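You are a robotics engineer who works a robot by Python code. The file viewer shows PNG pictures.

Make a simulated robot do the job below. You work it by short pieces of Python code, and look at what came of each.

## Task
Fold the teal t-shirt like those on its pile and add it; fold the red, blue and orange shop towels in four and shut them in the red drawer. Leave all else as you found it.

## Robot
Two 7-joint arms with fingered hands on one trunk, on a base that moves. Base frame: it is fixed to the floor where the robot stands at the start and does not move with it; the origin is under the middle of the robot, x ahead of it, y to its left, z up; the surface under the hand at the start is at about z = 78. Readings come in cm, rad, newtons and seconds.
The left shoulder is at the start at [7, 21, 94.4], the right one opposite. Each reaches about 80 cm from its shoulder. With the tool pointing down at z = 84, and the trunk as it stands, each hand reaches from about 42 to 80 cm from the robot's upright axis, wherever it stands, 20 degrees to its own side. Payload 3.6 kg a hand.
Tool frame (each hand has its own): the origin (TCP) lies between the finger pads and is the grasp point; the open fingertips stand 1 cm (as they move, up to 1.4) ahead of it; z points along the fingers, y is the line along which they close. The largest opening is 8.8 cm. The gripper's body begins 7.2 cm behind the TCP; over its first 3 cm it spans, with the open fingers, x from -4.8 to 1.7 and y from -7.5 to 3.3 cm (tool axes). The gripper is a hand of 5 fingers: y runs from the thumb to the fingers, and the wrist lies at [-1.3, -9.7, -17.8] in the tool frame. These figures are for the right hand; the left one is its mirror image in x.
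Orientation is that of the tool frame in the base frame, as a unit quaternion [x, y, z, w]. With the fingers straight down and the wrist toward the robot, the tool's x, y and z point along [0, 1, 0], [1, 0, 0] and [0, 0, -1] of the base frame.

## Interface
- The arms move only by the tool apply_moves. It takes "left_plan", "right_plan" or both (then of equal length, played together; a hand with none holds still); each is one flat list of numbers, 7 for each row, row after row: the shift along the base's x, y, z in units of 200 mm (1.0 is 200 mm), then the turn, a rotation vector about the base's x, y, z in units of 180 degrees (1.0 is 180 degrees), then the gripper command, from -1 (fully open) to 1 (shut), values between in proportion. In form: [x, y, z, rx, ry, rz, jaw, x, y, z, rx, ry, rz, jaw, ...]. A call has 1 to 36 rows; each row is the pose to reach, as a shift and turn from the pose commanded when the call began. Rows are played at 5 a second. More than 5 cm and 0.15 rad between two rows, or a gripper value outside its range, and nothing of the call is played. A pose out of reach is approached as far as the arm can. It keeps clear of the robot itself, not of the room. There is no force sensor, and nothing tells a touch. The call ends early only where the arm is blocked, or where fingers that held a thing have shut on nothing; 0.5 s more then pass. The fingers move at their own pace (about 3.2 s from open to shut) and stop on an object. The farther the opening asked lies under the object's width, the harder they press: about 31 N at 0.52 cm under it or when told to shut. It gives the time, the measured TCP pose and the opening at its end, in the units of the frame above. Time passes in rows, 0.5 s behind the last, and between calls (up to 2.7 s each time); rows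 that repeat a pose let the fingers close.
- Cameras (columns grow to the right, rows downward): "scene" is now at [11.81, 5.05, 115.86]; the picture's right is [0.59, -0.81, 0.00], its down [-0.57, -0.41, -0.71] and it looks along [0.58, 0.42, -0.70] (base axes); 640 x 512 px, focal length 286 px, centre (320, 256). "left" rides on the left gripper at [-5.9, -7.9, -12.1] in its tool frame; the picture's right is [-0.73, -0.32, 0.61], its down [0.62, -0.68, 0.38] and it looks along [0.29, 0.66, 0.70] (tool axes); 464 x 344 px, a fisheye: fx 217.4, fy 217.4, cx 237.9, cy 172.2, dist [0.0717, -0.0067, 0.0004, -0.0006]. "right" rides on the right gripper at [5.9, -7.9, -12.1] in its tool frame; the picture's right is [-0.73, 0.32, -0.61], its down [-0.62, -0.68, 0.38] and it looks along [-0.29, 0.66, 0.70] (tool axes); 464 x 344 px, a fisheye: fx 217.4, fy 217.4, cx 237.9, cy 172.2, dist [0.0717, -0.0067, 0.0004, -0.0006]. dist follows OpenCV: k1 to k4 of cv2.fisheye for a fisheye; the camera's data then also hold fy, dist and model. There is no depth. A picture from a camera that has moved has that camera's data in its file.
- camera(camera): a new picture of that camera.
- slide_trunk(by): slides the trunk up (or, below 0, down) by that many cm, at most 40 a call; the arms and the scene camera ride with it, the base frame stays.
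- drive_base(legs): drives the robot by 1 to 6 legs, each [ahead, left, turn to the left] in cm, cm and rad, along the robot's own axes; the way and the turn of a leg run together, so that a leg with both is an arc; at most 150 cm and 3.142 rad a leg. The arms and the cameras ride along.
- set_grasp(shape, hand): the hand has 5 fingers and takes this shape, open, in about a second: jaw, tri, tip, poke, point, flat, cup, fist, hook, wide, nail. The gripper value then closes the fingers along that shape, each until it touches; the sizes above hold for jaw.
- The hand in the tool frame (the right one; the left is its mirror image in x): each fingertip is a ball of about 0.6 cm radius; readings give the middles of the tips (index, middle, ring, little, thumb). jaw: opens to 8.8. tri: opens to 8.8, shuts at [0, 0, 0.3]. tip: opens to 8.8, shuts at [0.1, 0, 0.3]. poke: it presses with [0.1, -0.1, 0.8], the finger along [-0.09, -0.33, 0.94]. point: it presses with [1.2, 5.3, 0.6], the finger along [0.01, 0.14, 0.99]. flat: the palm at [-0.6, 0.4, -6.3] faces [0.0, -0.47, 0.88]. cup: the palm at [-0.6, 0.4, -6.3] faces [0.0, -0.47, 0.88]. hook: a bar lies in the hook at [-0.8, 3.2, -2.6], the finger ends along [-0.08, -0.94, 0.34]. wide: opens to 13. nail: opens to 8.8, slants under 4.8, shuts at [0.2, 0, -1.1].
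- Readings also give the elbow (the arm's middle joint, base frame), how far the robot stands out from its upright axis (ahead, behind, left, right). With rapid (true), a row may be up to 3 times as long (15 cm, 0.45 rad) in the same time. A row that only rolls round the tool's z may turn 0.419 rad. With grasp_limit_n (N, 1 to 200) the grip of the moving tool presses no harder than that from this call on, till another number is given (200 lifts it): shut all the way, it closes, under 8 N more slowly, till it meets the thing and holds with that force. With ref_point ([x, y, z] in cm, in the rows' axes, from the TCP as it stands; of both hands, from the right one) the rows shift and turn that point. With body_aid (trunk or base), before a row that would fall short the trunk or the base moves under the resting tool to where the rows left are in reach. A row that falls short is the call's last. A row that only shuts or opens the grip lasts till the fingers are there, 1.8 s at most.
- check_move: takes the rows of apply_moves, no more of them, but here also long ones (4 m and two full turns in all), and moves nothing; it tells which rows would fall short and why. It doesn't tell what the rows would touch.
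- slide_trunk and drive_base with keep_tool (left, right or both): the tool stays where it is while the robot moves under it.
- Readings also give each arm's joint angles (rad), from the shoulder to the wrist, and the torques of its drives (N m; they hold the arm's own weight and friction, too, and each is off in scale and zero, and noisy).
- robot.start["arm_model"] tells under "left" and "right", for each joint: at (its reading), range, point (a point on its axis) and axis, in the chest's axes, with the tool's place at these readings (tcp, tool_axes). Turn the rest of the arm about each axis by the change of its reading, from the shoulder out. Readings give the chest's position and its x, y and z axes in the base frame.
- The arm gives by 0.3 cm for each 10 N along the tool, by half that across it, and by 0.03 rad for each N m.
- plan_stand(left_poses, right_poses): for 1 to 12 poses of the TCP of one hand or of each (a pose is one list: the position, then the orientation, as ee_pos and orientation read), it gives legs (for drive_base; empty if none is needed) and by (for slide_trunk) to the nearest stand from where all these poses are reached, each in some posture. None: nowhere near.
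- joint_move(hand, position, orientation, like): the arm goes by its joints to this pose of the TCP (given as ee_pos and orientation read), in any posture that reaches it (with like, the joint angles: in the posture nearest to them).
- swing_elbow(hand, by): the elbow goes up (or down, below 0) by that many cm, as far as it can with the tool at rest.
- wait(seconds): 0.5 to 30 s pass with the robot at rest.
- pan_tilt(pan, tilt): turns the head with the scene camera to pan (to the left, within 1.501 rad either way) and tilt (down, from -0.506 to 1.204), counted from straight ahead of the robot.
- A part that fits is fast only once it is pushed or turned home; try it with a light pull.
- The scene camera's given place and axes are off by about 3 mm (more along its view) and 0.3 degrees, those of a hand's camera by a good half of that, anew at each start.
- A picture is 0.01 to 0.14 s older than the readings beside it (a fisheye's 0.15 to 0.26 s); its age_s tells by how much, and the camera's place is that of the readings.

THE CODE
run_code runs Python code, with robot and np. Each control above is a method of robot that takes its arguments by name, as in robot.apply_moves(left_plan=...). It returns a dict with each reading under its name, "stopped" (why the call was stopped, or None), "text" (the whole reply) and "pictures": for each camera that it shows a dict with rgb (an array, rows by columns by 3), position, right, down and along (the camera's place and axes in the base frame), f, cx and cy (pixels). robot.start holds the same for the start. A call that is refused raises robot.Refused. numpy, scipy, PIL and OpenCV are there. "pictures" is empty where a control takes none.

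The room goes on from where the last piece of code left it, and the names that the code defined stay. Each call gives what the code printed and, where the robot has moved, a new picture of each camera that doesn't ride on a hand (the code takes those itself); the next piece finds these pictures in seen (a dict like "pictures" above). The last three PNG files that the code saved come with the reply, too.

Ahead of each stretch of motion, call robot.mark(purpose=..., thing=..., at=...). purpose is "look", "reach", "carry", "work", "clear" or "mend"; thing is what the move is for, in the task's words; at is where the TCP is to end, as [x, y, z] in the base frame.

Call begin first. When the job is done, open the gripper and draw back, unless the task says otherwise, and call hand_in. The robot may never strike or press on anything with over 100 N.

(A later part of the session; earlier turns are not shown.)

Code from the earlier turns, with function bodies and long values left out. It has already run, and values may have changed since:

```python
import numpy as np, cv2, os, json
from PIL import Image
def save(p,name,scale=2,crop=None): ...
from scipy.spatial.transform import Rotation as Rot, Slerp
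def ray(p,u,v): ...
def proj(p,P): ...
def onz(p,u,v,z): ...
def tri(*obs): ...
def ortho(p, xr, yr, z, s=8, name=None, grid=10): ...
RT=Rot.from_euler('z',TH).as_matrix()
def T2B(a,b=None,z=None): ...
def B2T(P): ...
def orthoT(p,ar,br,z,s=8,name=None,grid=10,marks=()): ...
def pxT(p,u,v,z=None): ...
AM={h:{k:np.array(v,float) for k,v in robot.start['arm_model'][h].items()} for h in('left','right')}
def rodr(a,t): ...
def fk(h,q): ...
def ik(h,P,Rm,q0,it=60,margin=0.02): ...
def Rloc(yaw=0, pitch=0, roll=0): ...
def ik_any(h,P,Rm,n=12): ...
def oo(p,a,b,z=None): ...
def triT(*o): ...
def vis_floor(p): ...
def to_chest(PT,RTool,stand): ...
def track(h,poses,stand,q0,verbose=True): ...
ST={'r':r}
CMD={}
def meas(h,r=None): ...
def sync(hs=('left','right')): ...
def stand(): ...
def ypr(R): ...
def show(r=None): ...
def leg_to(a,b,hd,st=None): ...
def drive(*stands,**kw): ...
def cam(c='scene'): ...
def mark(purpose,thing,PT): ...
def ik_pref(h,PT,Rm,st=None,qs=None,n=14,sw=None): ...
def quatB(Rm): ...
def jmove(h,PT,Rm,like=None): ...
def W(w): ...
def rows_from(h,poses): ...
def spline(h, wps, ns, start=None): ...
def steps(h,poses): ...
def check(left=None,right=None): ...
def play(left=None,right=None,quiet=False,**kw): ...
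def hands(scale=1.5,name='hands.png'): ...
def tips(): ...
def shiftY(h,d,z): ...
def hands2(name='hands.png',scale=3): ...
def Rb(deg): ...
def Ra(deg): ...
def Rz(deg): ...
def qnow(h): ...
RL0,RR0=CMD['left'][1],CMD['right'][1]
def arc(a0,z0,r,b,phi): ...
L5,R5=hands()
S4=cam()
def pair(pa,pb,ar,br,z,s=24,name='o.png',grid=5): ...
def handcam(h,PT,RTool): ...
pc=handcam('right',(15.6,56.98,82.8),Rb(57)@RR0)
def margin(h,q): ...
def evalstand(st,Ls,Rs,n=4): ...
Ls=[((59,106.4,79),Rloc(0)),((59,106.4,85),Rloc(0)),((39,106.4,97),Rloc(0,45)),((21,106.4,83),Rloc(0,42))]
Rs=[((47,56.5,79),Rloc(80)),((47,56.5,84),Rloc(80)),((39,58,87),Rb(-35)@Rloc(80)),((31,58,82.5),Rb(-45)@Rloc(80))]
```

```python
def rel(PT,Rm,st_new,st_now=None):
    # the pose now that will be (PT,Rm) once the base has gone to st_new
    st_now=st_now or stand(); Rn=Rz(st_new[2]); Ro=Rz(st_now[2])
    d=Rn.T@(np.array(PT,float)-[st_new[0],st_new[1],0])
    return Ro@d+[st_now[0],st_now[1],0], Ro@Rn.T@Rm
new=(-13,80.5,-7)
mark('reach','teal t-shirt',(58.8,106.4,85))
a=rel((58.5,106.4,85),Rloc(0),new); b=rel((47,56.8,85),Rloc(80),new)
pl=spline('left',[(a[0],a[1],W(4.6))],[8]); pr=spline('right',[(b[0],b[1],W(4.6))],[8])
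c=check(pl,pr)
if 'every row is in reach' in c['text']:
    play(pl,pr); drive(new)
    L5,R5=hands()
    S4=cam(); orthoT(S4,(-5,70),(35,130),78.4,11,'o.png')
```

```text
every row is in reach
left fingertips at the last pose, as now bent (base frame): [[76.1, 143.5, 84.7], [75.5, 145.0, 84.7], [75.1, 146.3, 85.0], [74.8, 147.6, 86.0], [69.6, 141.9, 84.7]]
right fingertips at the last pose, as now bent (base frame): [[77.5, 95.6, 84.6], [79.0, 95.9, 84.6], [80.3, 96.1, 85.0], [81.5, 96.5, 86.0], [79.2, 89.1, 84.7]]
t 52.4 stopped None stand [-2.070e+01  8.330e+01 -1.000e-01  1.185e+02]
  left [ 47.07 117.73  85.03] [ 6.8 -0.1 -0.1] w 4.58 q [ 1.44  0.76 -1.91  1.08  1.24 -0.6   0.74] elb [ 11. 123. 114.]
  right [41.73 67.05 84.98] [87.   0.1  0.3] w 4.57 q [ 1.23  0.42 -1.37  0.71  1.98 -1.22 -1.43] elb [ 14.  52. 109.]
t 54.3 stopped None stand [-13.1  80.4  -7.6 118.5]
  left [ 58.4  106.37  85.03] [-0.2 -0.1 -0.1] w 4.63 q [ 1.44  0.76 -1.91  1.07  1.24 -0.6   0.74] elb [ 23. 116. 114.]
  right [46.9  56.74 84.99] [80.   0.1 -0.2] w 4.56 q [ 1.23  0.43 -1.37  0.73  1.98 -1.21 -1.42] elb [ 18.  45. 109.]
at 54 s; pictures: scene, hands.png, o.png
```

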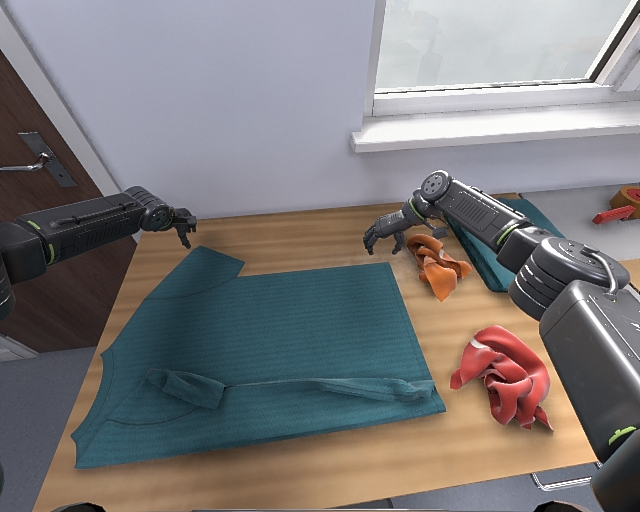

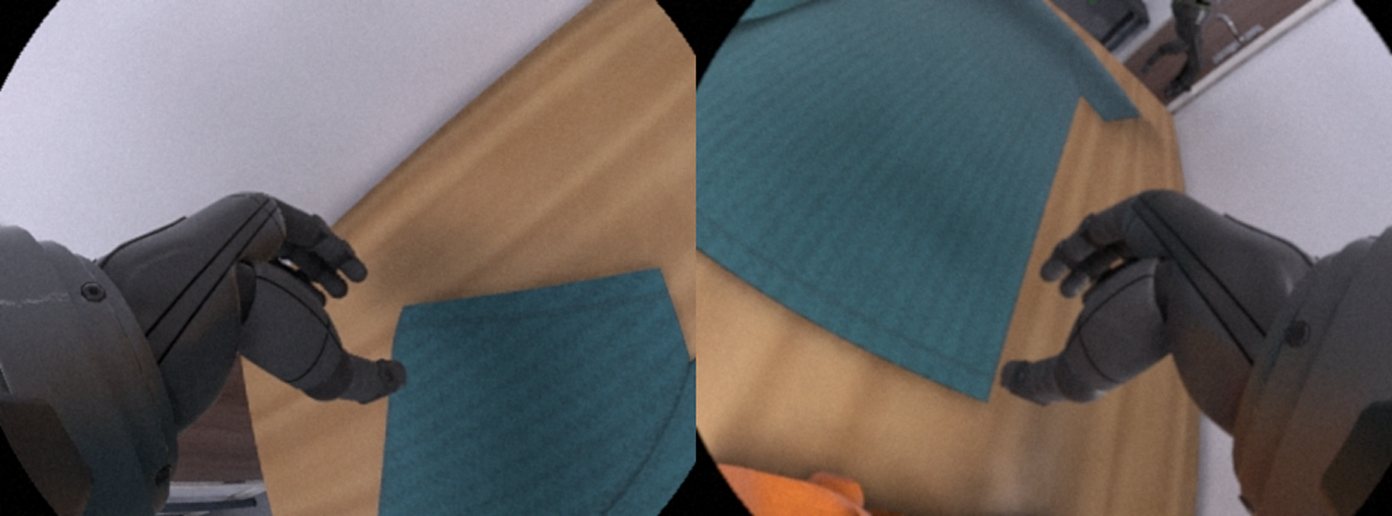

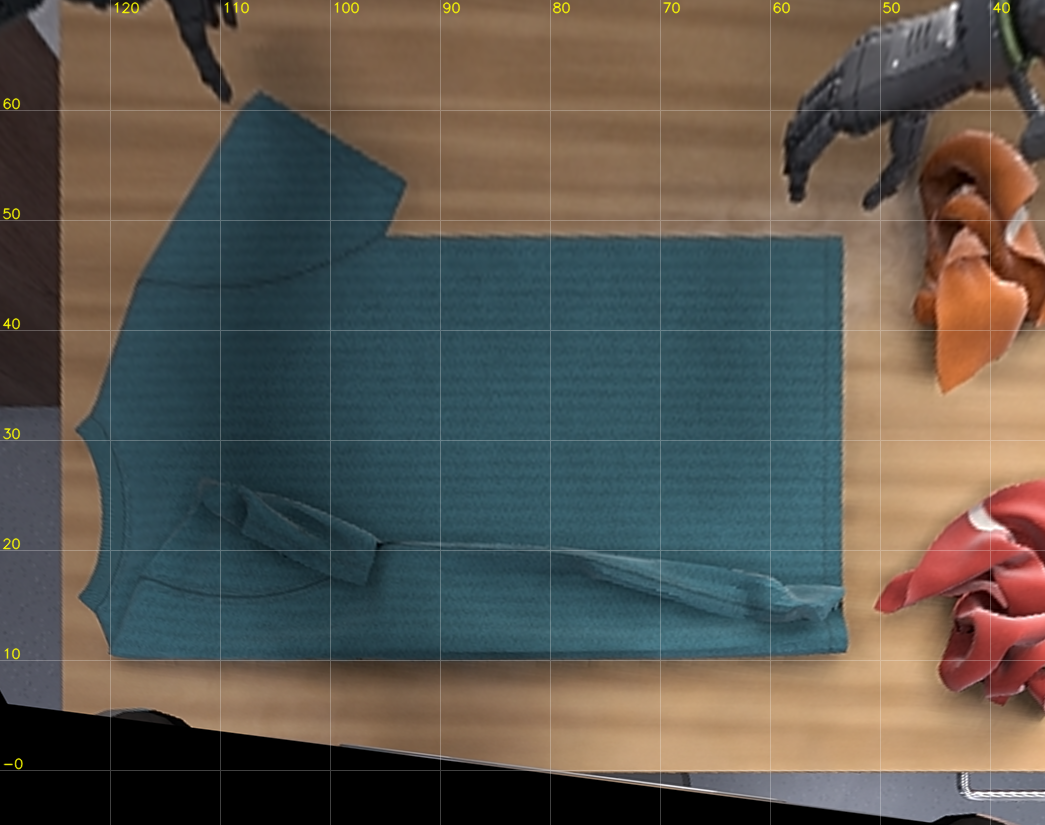

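```python
def pinch(h,P,R,w0,keep=0.0,nd=5,nc=9,zp=78.87):
    # go down on the cloth, close slowly; keep=+1: the fingers stay, -1: the thumb stays
    P=np.array([P[0],P[1],zp],float); y=R[:,1].copy(); y[2]=0
    d=keep*(w0/2-0.5)
    return spline(h,[(P+[0,0,1.6],R,W(w0)),(P,R,W(w0)),(P,R,W(w0)),(P+y*d,R,W(1.3)),(None,None,1),(None,None,1)],[nd,2,1,nc,3,2])
mark('work','teal t-shirt',(56.5,106.2,78.9))
pl=pinch('left',(58.2,106.2),Rloc(0),4.2,-1,nd=3,nc=8); pr=pinch('right',(47.1,56.8),Rloc(80),4.6,1,nd=3,nc=8)
c=check(pl,pr)
if 'every row is in reach' in c['text']:
    play(pl,pr); tips()
    L5,R5=hands2()
    S4=cam(); orthoT(S4,(-5,70),(35,130),78.4,11,'o.png')
```

```text
right hand would fall short: row 5, 9 (row 5: the arm is stretched; short by 0.3 cm and 0.0 rad; the last pose is in reach with the trunk moved by -5.0 cm; with body_aid the robot looks for a place from which the rows are in reach)
left fingertips at the last pose, as now bent (base frame): [[87.5, 134.0, 78.6], [87.2, 135.5, 78.6], [87.0, 136.7, 78.9], [86.8, 137.9, 79.9], [81.6, 133.2, 78.6]]
right fingertips at the last pose, as now bent (base frame): [[85.4, 88.3, 78.6], [86.9, 88.4, 78.5], [88.2, 88.5, 78.9], [89.5, 88.7, 79.9], [86.2, 82.4, 78.7]]
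at 54 s; pictures: scene
```

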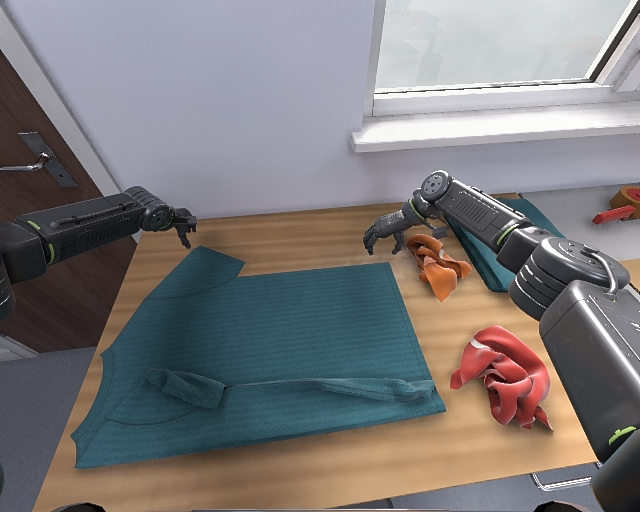

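```python
pl=pinch('left',(58.2,106.2),Rloc(0),4.2,-1,nd=3,nc=8); pr=pinch('right',(46.9,56.7),Rloc(68)@Rot.from_euler('y',0,degrees=True).as_matrix(),4.6,0.5,nd=3,nc=8)
c=check(pl,pr)
if 'every row is in reach' in c['text']:
    play(pl,pr); tips()
    L5,R5=hands2()
    S4=cam(); orthoT(S4,(-5,70),(35,130),78.4,11,'o.png')
```

```text
every row is in reach
left fingertips at the last pose, as now bent (base frame): [[87.5, 134.0, 78.6], [87.2, 135.5, 78.6], [87.0, 136.7, 78.9], [86.8, 137.9, 79.9], [81.6, 133.2, 78.6]]
right fingertips at the last pose, as now bent (base frame): [[86.1, 87.3, 78.6], [87.5, 87.1, 78.5], [88.8, 87.0, 78.9], [90.1, 86.8, 79.9], [85.6, 81.4, 78.7]]
t 59.8 stopped None stand [-13.1  80.4  -7.6 118.5]
  left [ 56.64 106.22  79.14] [-0.2  0.1 -0.1] w 0.22 q [ 1.31  0.73 -1.89  1.04  1.11 -0.51  0.85] elb [ 23. 116. 111.]
  right [47.19 57.57 79.06] [68.3  0.2  0.2] w 0.36 q [ 1.12  0.39 -1.35  0.68  1.93 -1.01 -1.31] elb [ 17.  46. 106.]
   left [[-0.52, 0.98, 0.36], [1.0, 0.57, 0.25], [2.22, 0.28, -0.09], [3.61, 0.51, -1.0], [-0.04, -0.13, 0.01]] [10.52, 1.25, 2.09, -0.34, 0.18, -0.24, -0.01]
   right [[0.58, 1.12, 0.37], [-1.17, 0.77, 0.21], [-2.4, 0.42, 0.06], [-3.53, 0.55, -1.03], [0.14, 0.24, -0.07]] [12.95, 1.02, 1.25, 0.07, -0.22, 0.02, -0.23]
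at 60 s; pictures: scene, hands.png, o.png
```

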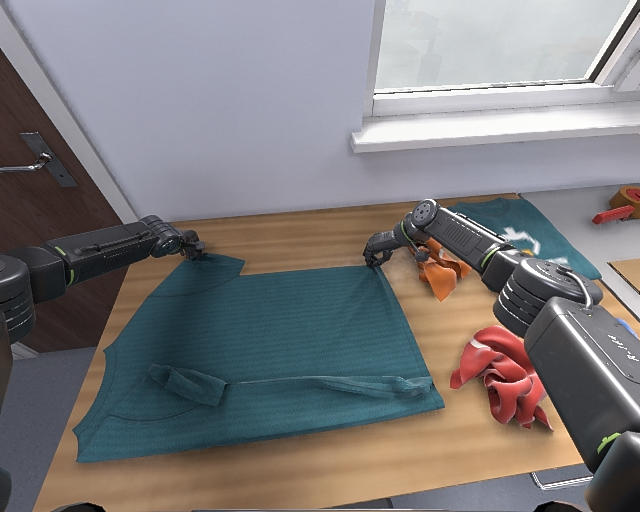

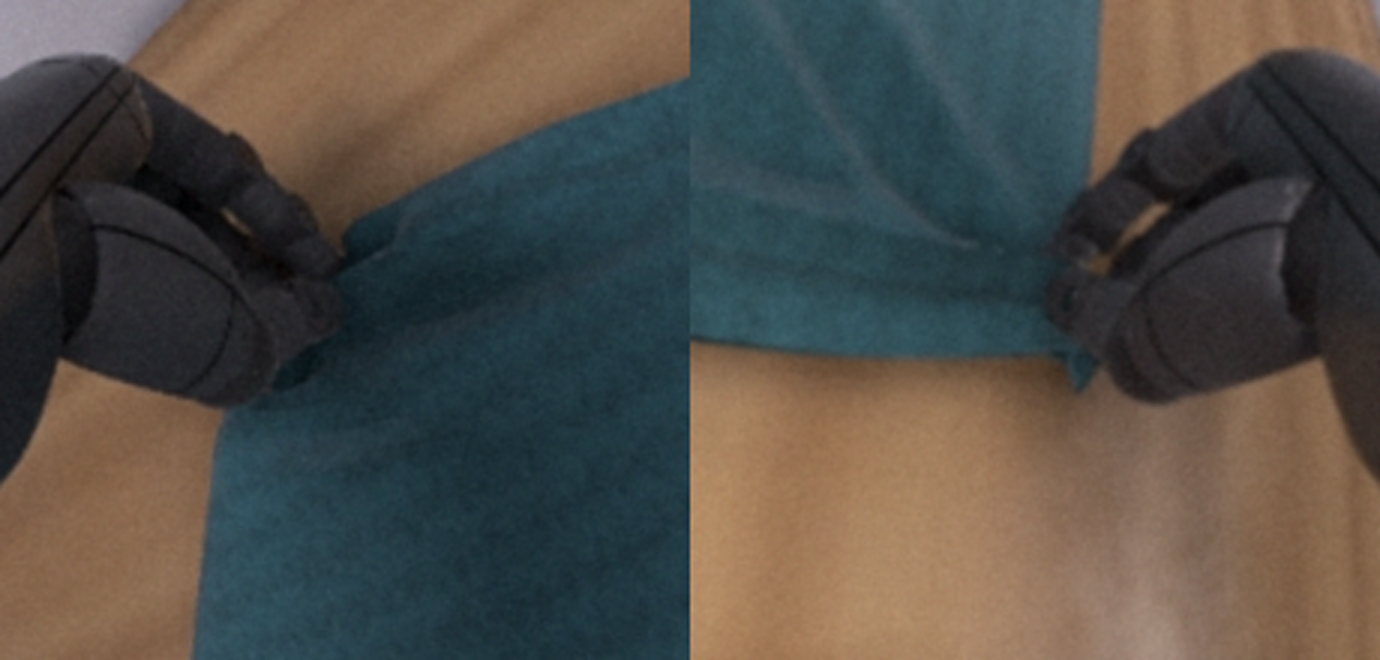

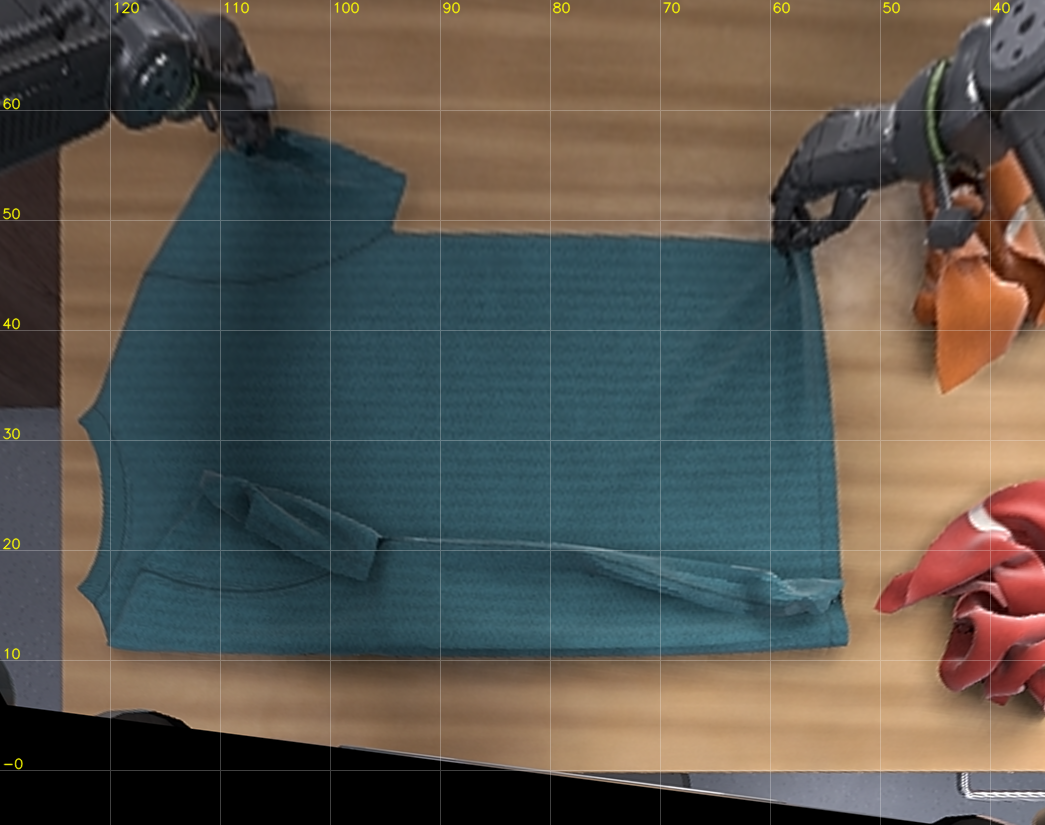

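```python
mark('work','teal t-shirt',(22,106.2,83.5))
RL0,RR0=CMD['left'][1],CMD['right'][1]
phis=np.linspace(8,165,20)
def arc2(a0,z0,r,b,phi):
    p=np.radians(phi); return np.array([a0+r*np.cos(p),b,z0+r*np.sin(p)])
pl=[(arc2(39.3,79.2,17.3,106.2,p),Rb(-np.interp(p,[0,100,150,165],[0,55,55,48]))@RL0,1.0) for p in phis]
pr=[(arc2(39.3,79.4+1.0*p/165,8.0,57.4,p),Rb(-np.interp(p,[0,110,165],[0,45,45]))@RR0,1.0) for p in phis]
c=check(pl,pr)
if 'every row is in reach' in c['text']:
    play(pl,pr); tips()
    L5,R5=hands()
    S4=cam(); orthoT(S4,(-5,70),(35,130),78.8,11,'o.png')
```

```text
every row is in reach
left fingertips at the last pose, as now bent (base frame): [[52.4, 126.1, 84.2], [51.7, 127.4, 84.0], [51.1, 128.6, 83.9], [50.2, 129.8, 84.7], [51.3, 126.2, 83.6]]
right fingertips at the last pose, as now bent (base frame): [[70.8, 82.0, 82.1], [71.8, 81.3, 83.3], [72.5, 80.6, 84.1], [72.8, 80.3, 85.7], [70.7, 81.0, 82.5]]
STOPPED stopped in row 13 (left hand): the held thing left the tool; the commanded pose is now the measured one
clock: 62.9
left_ee_pos: [64.81, 129.38, 96.19]
left_orientation: [0.558, 0.693, 0.356, 0.285]
left_grip_width: 0.0
left_shape: jaw
left_fingertips: [[-0.66, 0.32, 0.1], [0.92, 0.12, 0.09], [2.28, 0.23, 0.06], [3.63, 0.42, -1.03], [0.04, 1.05, -0.28]]
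left_joint angles: [0.953, 1.459, -1.787, 2.351, -0.901, -1.265, 2.105]
left_joint torques: [4.56, 6.19, 3.58, 2.43, -0.55, -0.41, 0.02]
left_elbow: [29.3, 145.6, 114.4]
right_ee_pos: [77.09, 82.25, 87.84]
right_orientation: [0.077, 0.934, 0.104, 0.334]
right_grip_width: 0.31
right_shape: jaw
right_fingertips: [[0.54, 1.26, 0.39], [-1.1, 0.71, 0.2], [-2.38, 0.29, 0.02], [-3.53, 0.55, -1.03], [0.04, 0.41, -0.22]]
right_joint angles: [0.852, 1.07
t 62.9 stopped stopped in row 13 (left hand): the held thing left the tool; the commanded pose is now the measured one stand [-13.1  80.4  -7.6 118.5]
  left [ 36.36 106.12  96.19] [-0.5 54.3  0.2] w 0.0 q [ 0.95  1.46 -1.79  2.35 -0.9  -1.26  2.1 ] elb [  5. 130. 114.]
  right [37.95 57.44 87.84] [ 72.9  14.2 -38.8] w 0.31 q [ 0.85  1.08 -1.31  1.92  0.95 -0.24 -0.56] elb [  1.  32. 108.]
   left [[-0.66, 0.32, 0.1], [0.92, 0.12, 0.09], [2.28, 0.23, 0.06], [3.63, 0.42, -1.03], [0.04, 1.05, -0.28]] [4.56, 6.19, 3.58, 2.43, -0.55, -0.41, 0.02]
   right [[0.54, 1.26, 0.39], [-1.1, 0.71, 0.2], [-2.38, 0.29, 0.02], [-3.53, 0.55, -1.03], [0.04, 0.41, -0.22]] [8.99, 4.77, 4.42, 2.6, -0.12, 0.45, -0.12]
at 63 s; pictures: scene, hands.png, o.png
```

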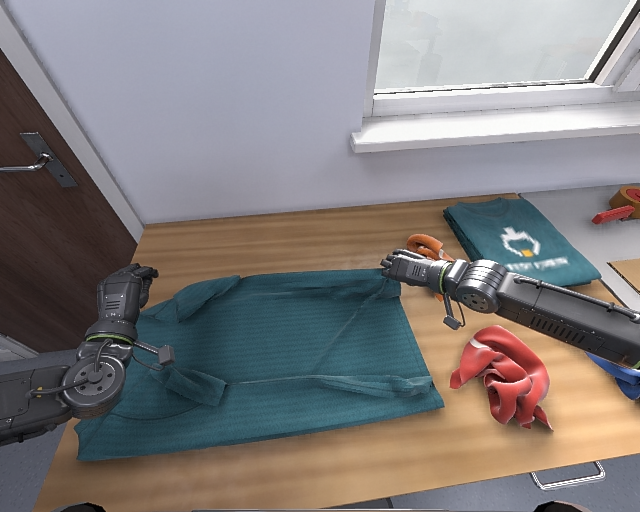

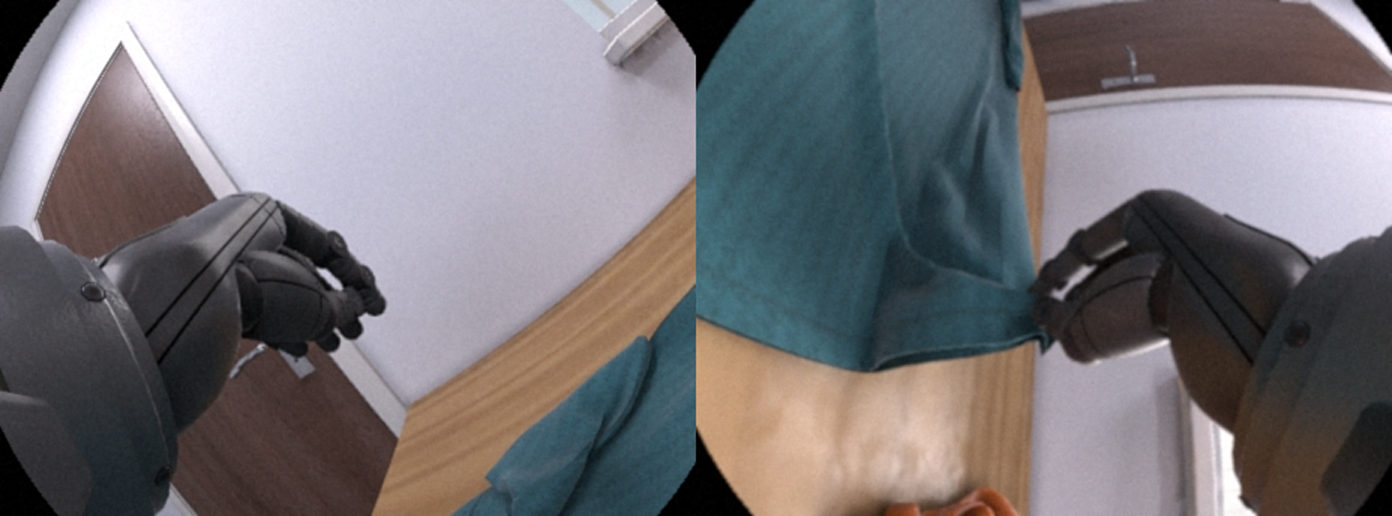

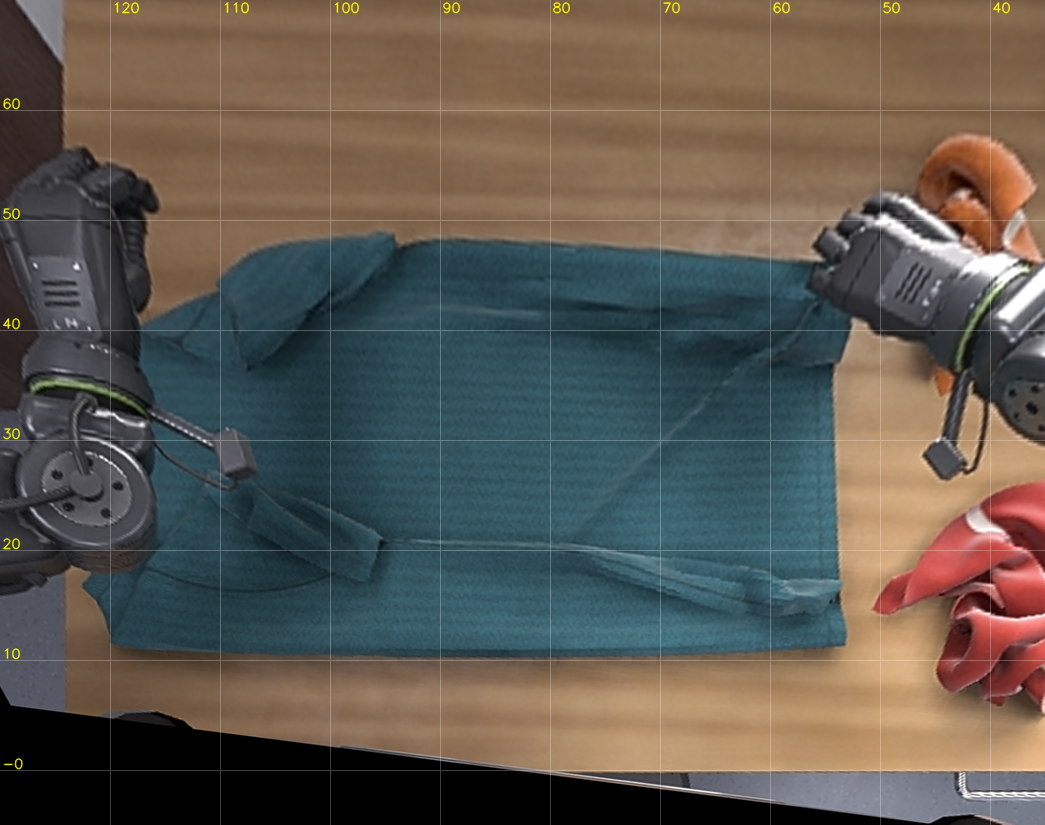

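```python
pair(S4,L5,(28,56),(86,124),79,22)
save(S4,'a.png',6,(120,250,280,370))
save(L5,'b.png',5,(270,180,464,344))
```

```text
at 63 s; pictures: o.png, a.png, b.png
```

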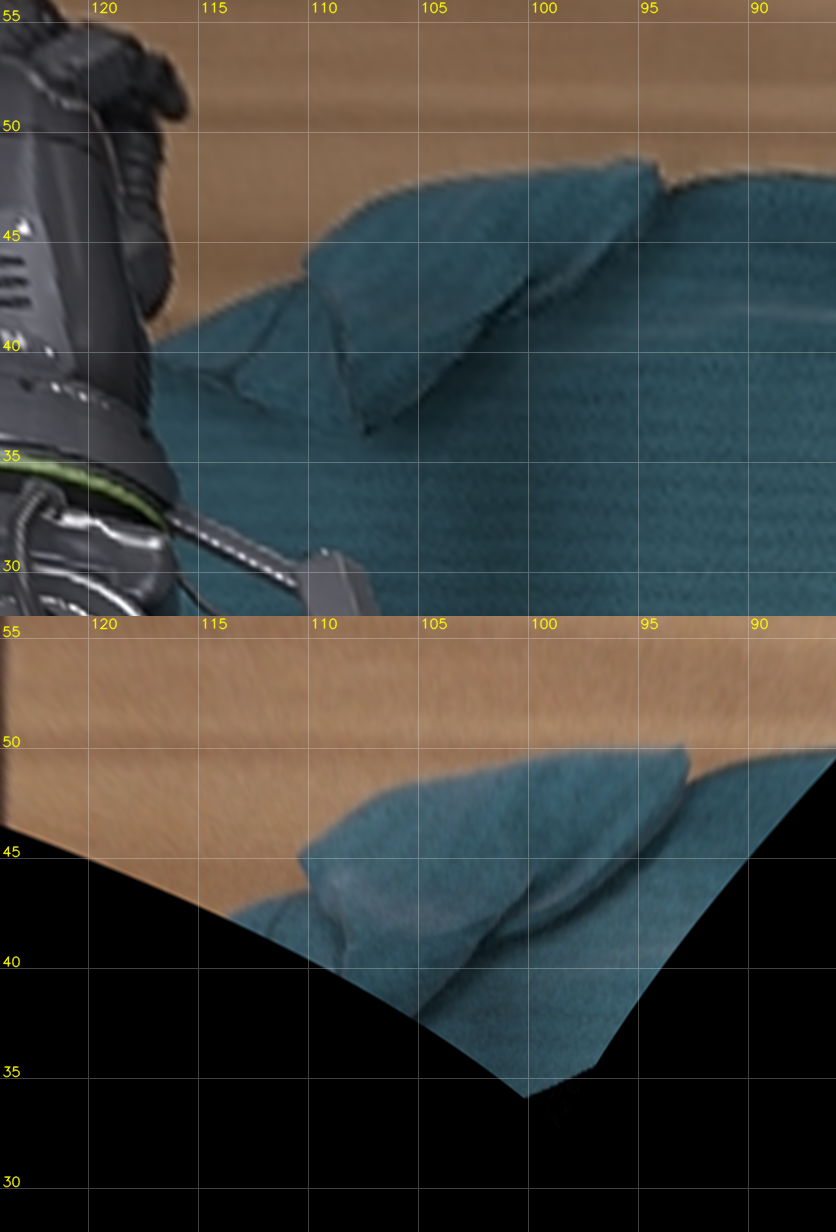

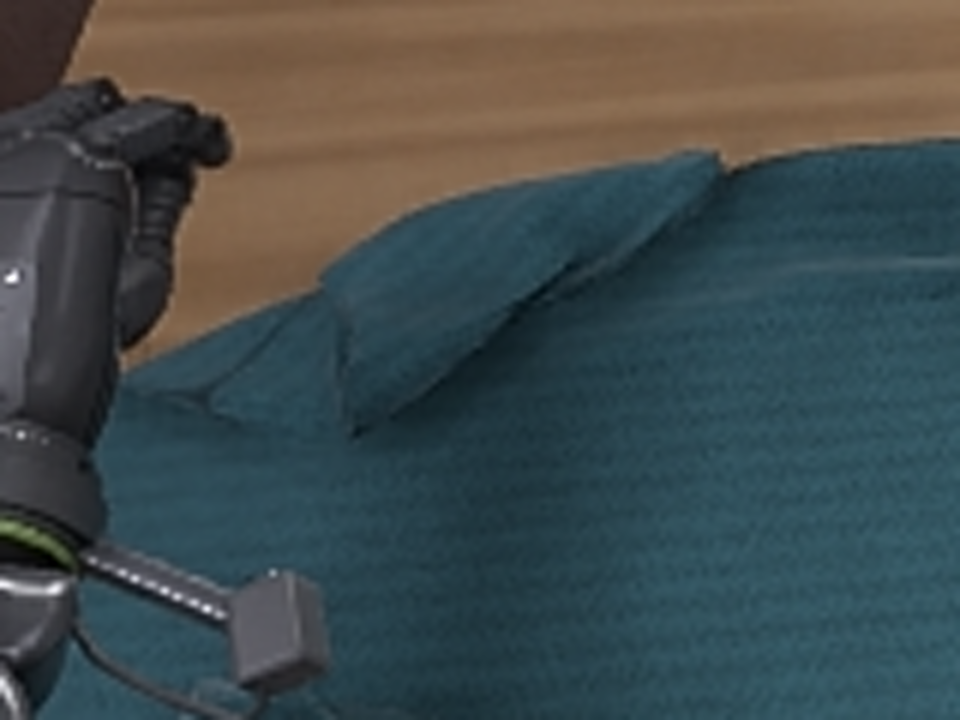

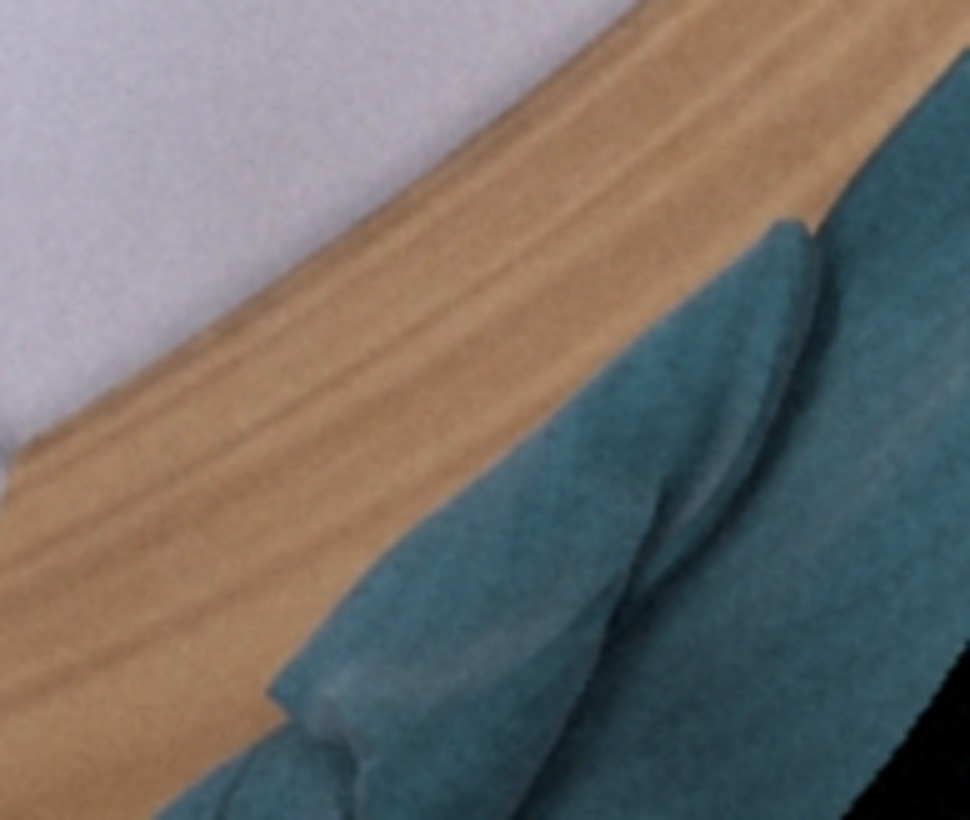

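```python
mark('mend','teal t-shirt',(44,106,85))
pl=spline('left',[((44,106,86),Rloc(0),W(6.0))],[9])
play(pl,None)
L6,R6=hands()
S4=cam(); pair(S4,L6,(28,56),(86,124),79,22)
```

```text
t 65.7 stopped None stand [-13.1  80.4  -7.6 118.5]
  left [ 43.9  105.99  86.04] [-0.1 -0.1  0.2] w 5.95 q [ 1.32  1.18 -1.74  1.86  0.72 -0.87  1.18] elb [ 14. 126. 114.]
  right [37.89 57.44 87.87] [ 72.9  14.2 -38.8] w 0.31 q [ 0.85  1.08 -1.3   1.92  0.94 -0.24 -0.55] elb [  1.  32. 108.]
at 66 s; pictures: scene, hands.png, o.png
```

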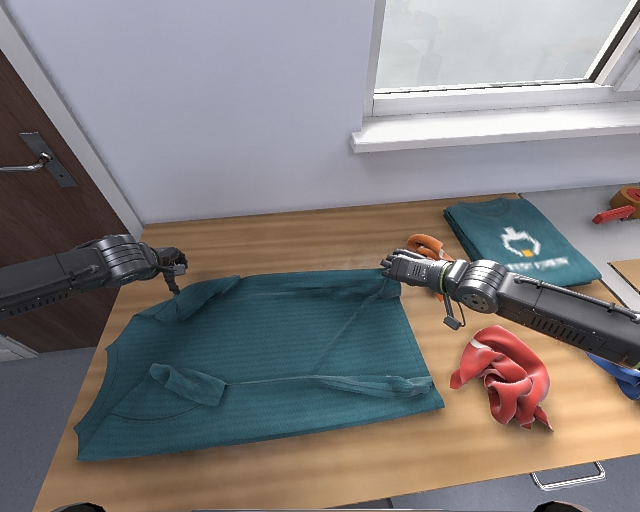

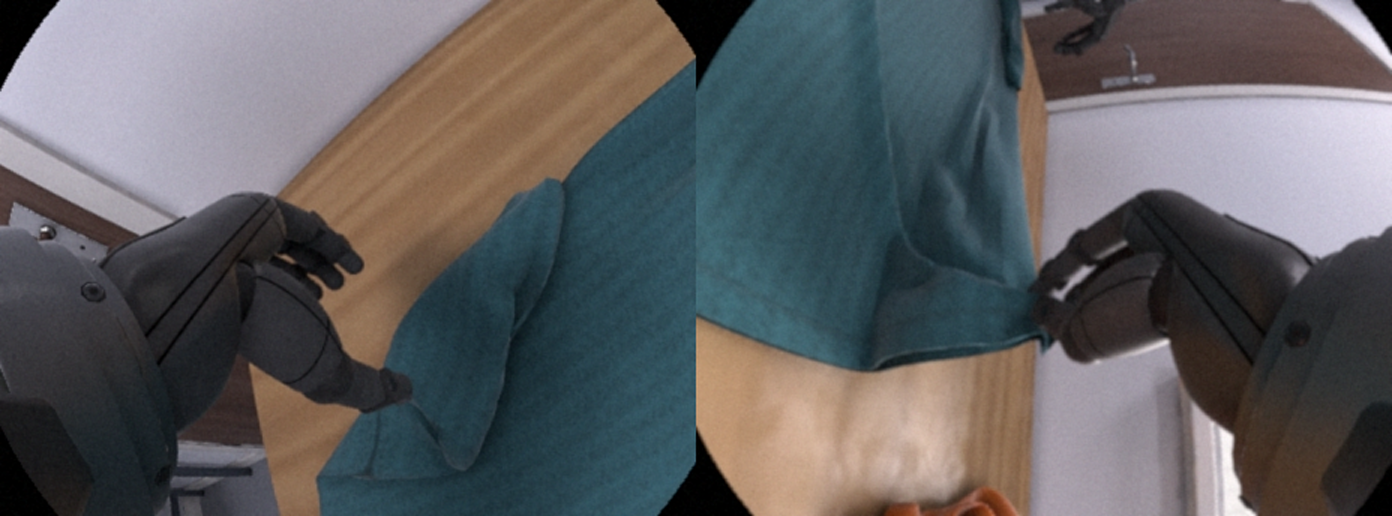

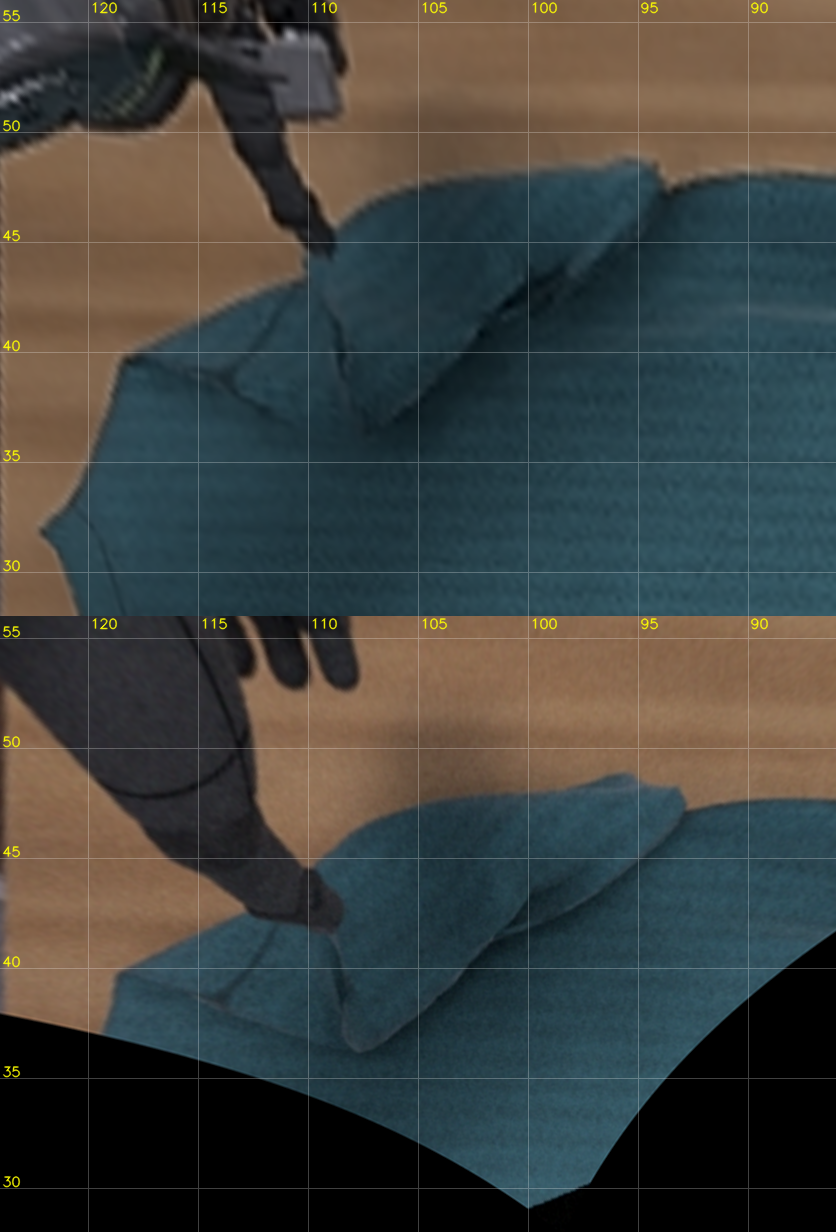

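```python
def avg(c,n=6):
    ps=[cam(c) for _ in range(n)]; p=dict(ps[0]); p['rgb']=np.mean([q['rgb'] for q in ps],0).astype(np.uint8); return p
def enh(p,name,scale,crop,clip=3.0):
    x0,y0,x1,y1=crop; im=p['rgb'][y0:y1,x0:x1]
    im=cv2.resize(np.ascontiguousarray(im),None,fx=scale,fy=scale,interpolation=cv2.INTER_CUBIC)
    lab=cv2.cvtColor(im,cv2.COLOR_RGB2LAB); lab[...,0]=cv2.createCLAHE(clip,(4,4)).apply(lab[...,0])
    Image.fromarray(cv2.cvtColor(lab,cv2.COLOR_LAB2RGB)).save(name)
t0=ST['r']['clock']
L6=avg('left',4); enh(L6,'a.png',5,(200,100,410,344))
enh(L5,'b.png',5,(290,200,464,344))
enh(R6,'c.png',8,(150,0,260,110))
```

```text
at 66 s; pictures: a.png, b.png, c.png
```

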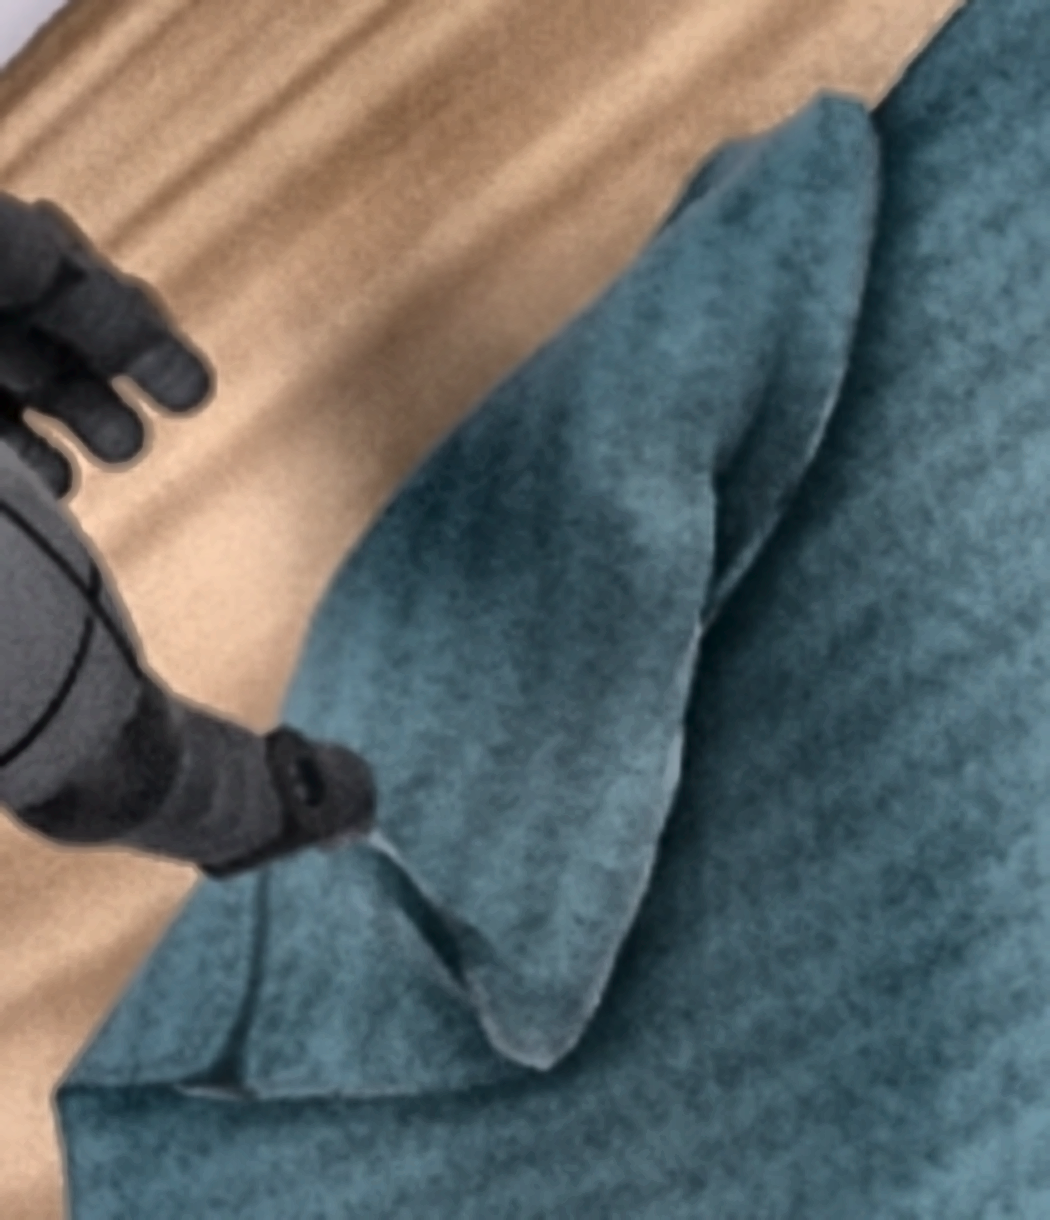

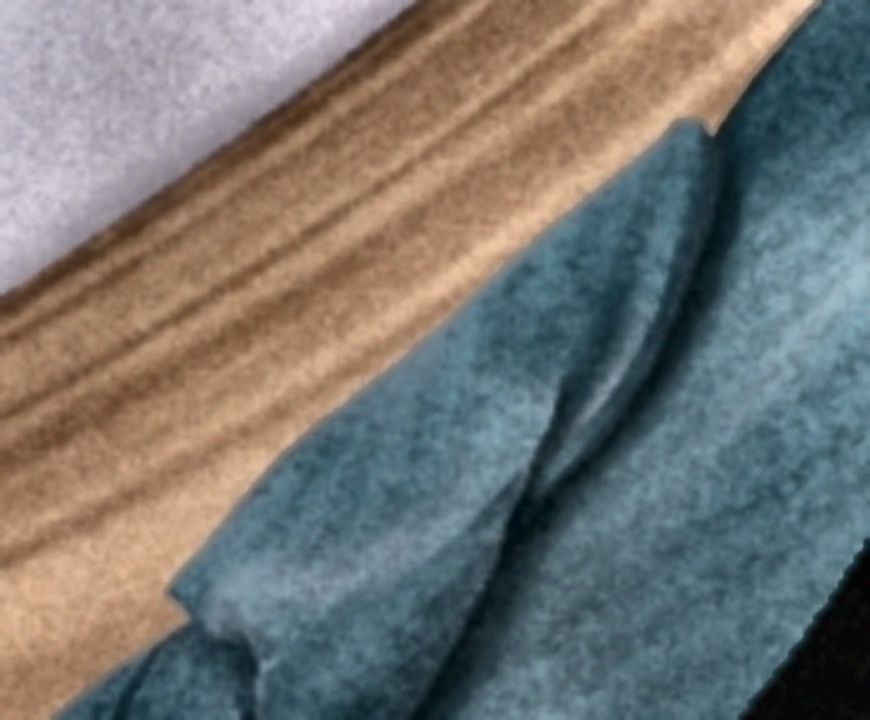

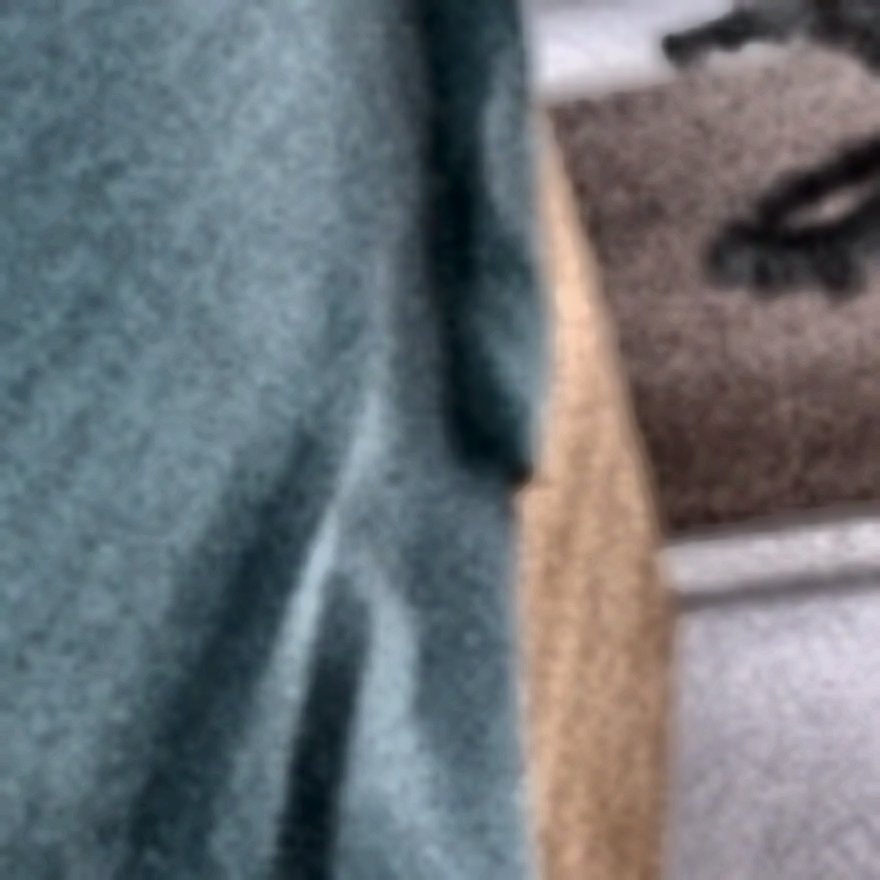

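```python
R_=Rloc(0,-7)
pl=spline('left',[((45.5,105.3,81.5),R_,W(5.6)),((45.5,105.3,79.35),R_,W(5.6)),(None,None,None),((46.8,105.3,78.95),Rloc(0,-4),W(1.3)),(None,None,1),(None,None,1)],[3,2,1,10,3,2])
play(pl,None,grasp_limit_n=12); tips()
L6,R6=hands2()
S4=cam(); orthoT(S4,(-5,70),(35,130),78.8,11,'o.png')
```

```text
t 70.3 stopped None stand [-13.1  80.4  -7.6 118.5]
  left [ 46.75 105.31  79.02] [-0.1 -4.3 -0.1] w 1.04 q [ 1.21  0.99 -1.74  1.55  0.79 -0.75  1.11] elb [ 17. 122. 111.]
  right [37.9  57.41 87.86] [ 72.9  14.2 -38.8] w 0.31 q [ 0.85  1.08 -1.3   1.92  0.94 -0.24 -0.55] elb [  1.  32. 108.]
   left [[-0.48, 0.84, 0.24], [0.96, 1.1, 0.21], [2.35, 0.67, 0.0], [3.64, 0.8, -1.06], [-0.03, -0.42, -0.02]] [10.69, 3.16, 4.63, 0.45, -0.14, 0.19, 0.06]
   right [[0.54, 1.26, 0.39], [-1.1, 0.71, 0.2], [-2.38, 0.29, 0.02], [-3.53, 0.55, -1.03], [0.04, 0.41, -0.22]] [9.12, 4.51, 4.33, 2.07, -0.06, 0.54, -0.13]
at 71 s; pictures: scene, hands.png, o.png
```

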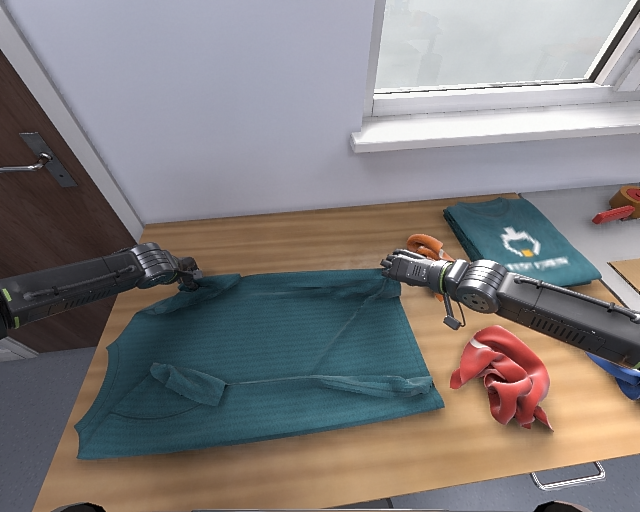

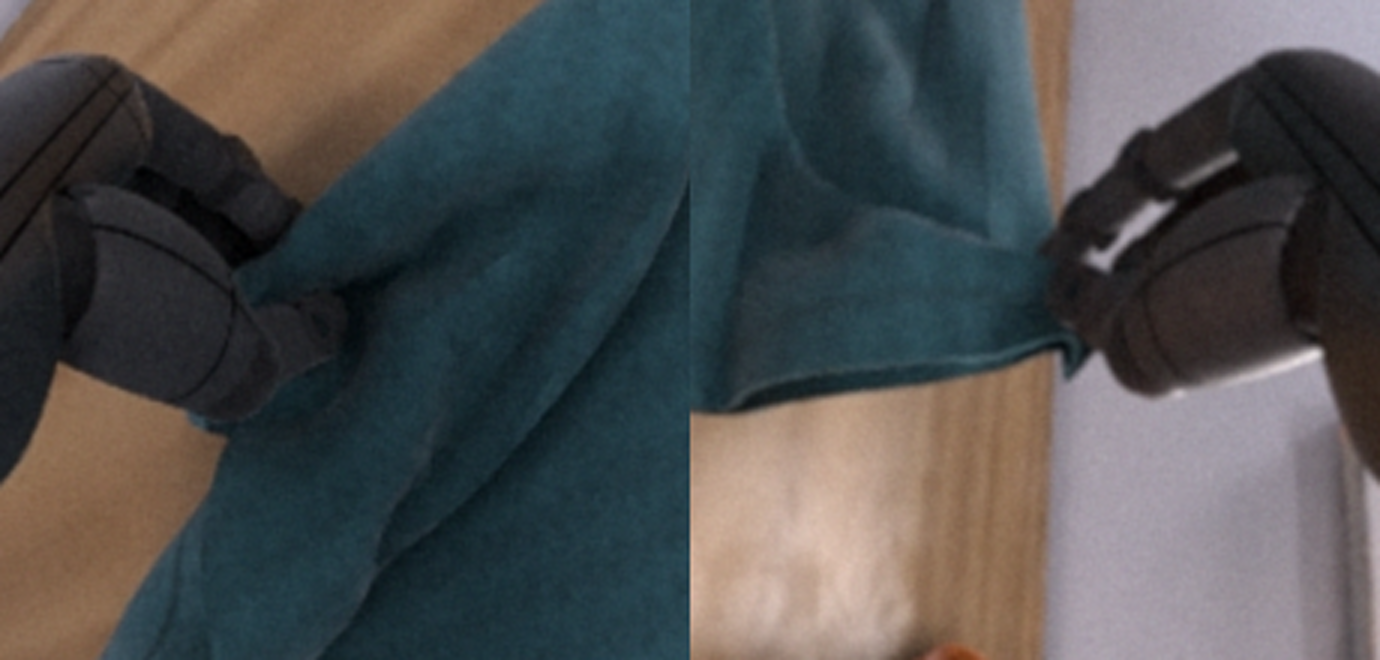

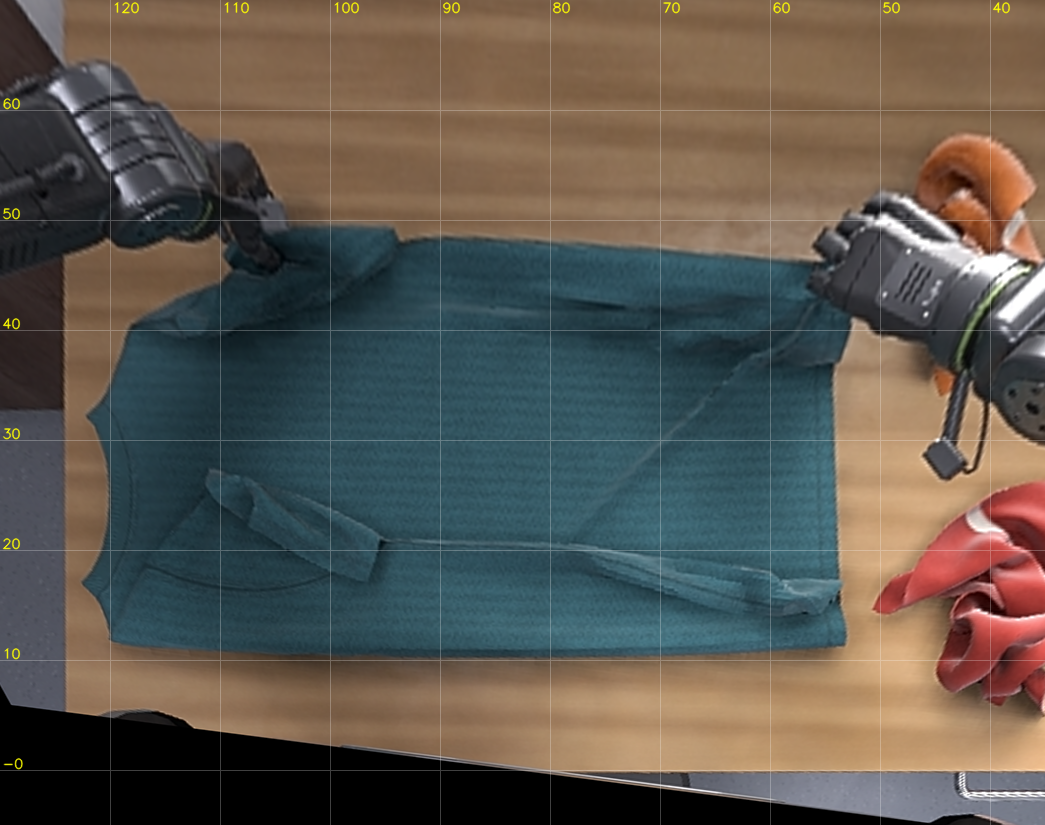

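```python
pl=spline('left',[((45.8,105.3,84),Rloc(0,10),None),((39,105.4,90.5),Rloc(0,35),None)],[3,5])
play(pl,None); tips()
L6,R6=hands()
S4=cam(); save(S4,'a.png',3,(50,220,470,480))
```

```text
t 73.3 stopped None stand [-13.1  80.4  -7.6 118.5]
  left [ 38.98 105.33  90.51] [ 0.4 35.1 -0.1] w 1.02 q [ 0.93  1.38 -1.63  2.25 -0.44 -1.06  1.9 ] elb [  7. 129. 113.]
  right [37.92 57.43 87.84] [ 72.9  14.2 -38.8] w 0.31 q [ 0.85  1.08 -1.31  1.92  0.95 -0.24 -0.56] elb [  1.  32. 108.]
   left [[-0.43, 0.99, 0.22], [0.96, 1.1, 0.21], [2.33, 0.63, 0.01], [3.64, 0.8, -1.06], [-0.07, -0.24, -0.05]] [6.37, 6.26, 4.53, 1.88, -0.51, -0.18, 0.1]
   right [[0.54, 1.26, 0.39], [-1.1, 0.71, 0.2], [-2.38, 0.29, 0.02], [-3.53, 0.55, -1.03], [0.04, 0.41, -0.22]] [9.15, 4.13, 4.53, 2.13, -0.19, 0.46, -0.07]
at 76 s; pictures: scene, hands.png, a.png
```

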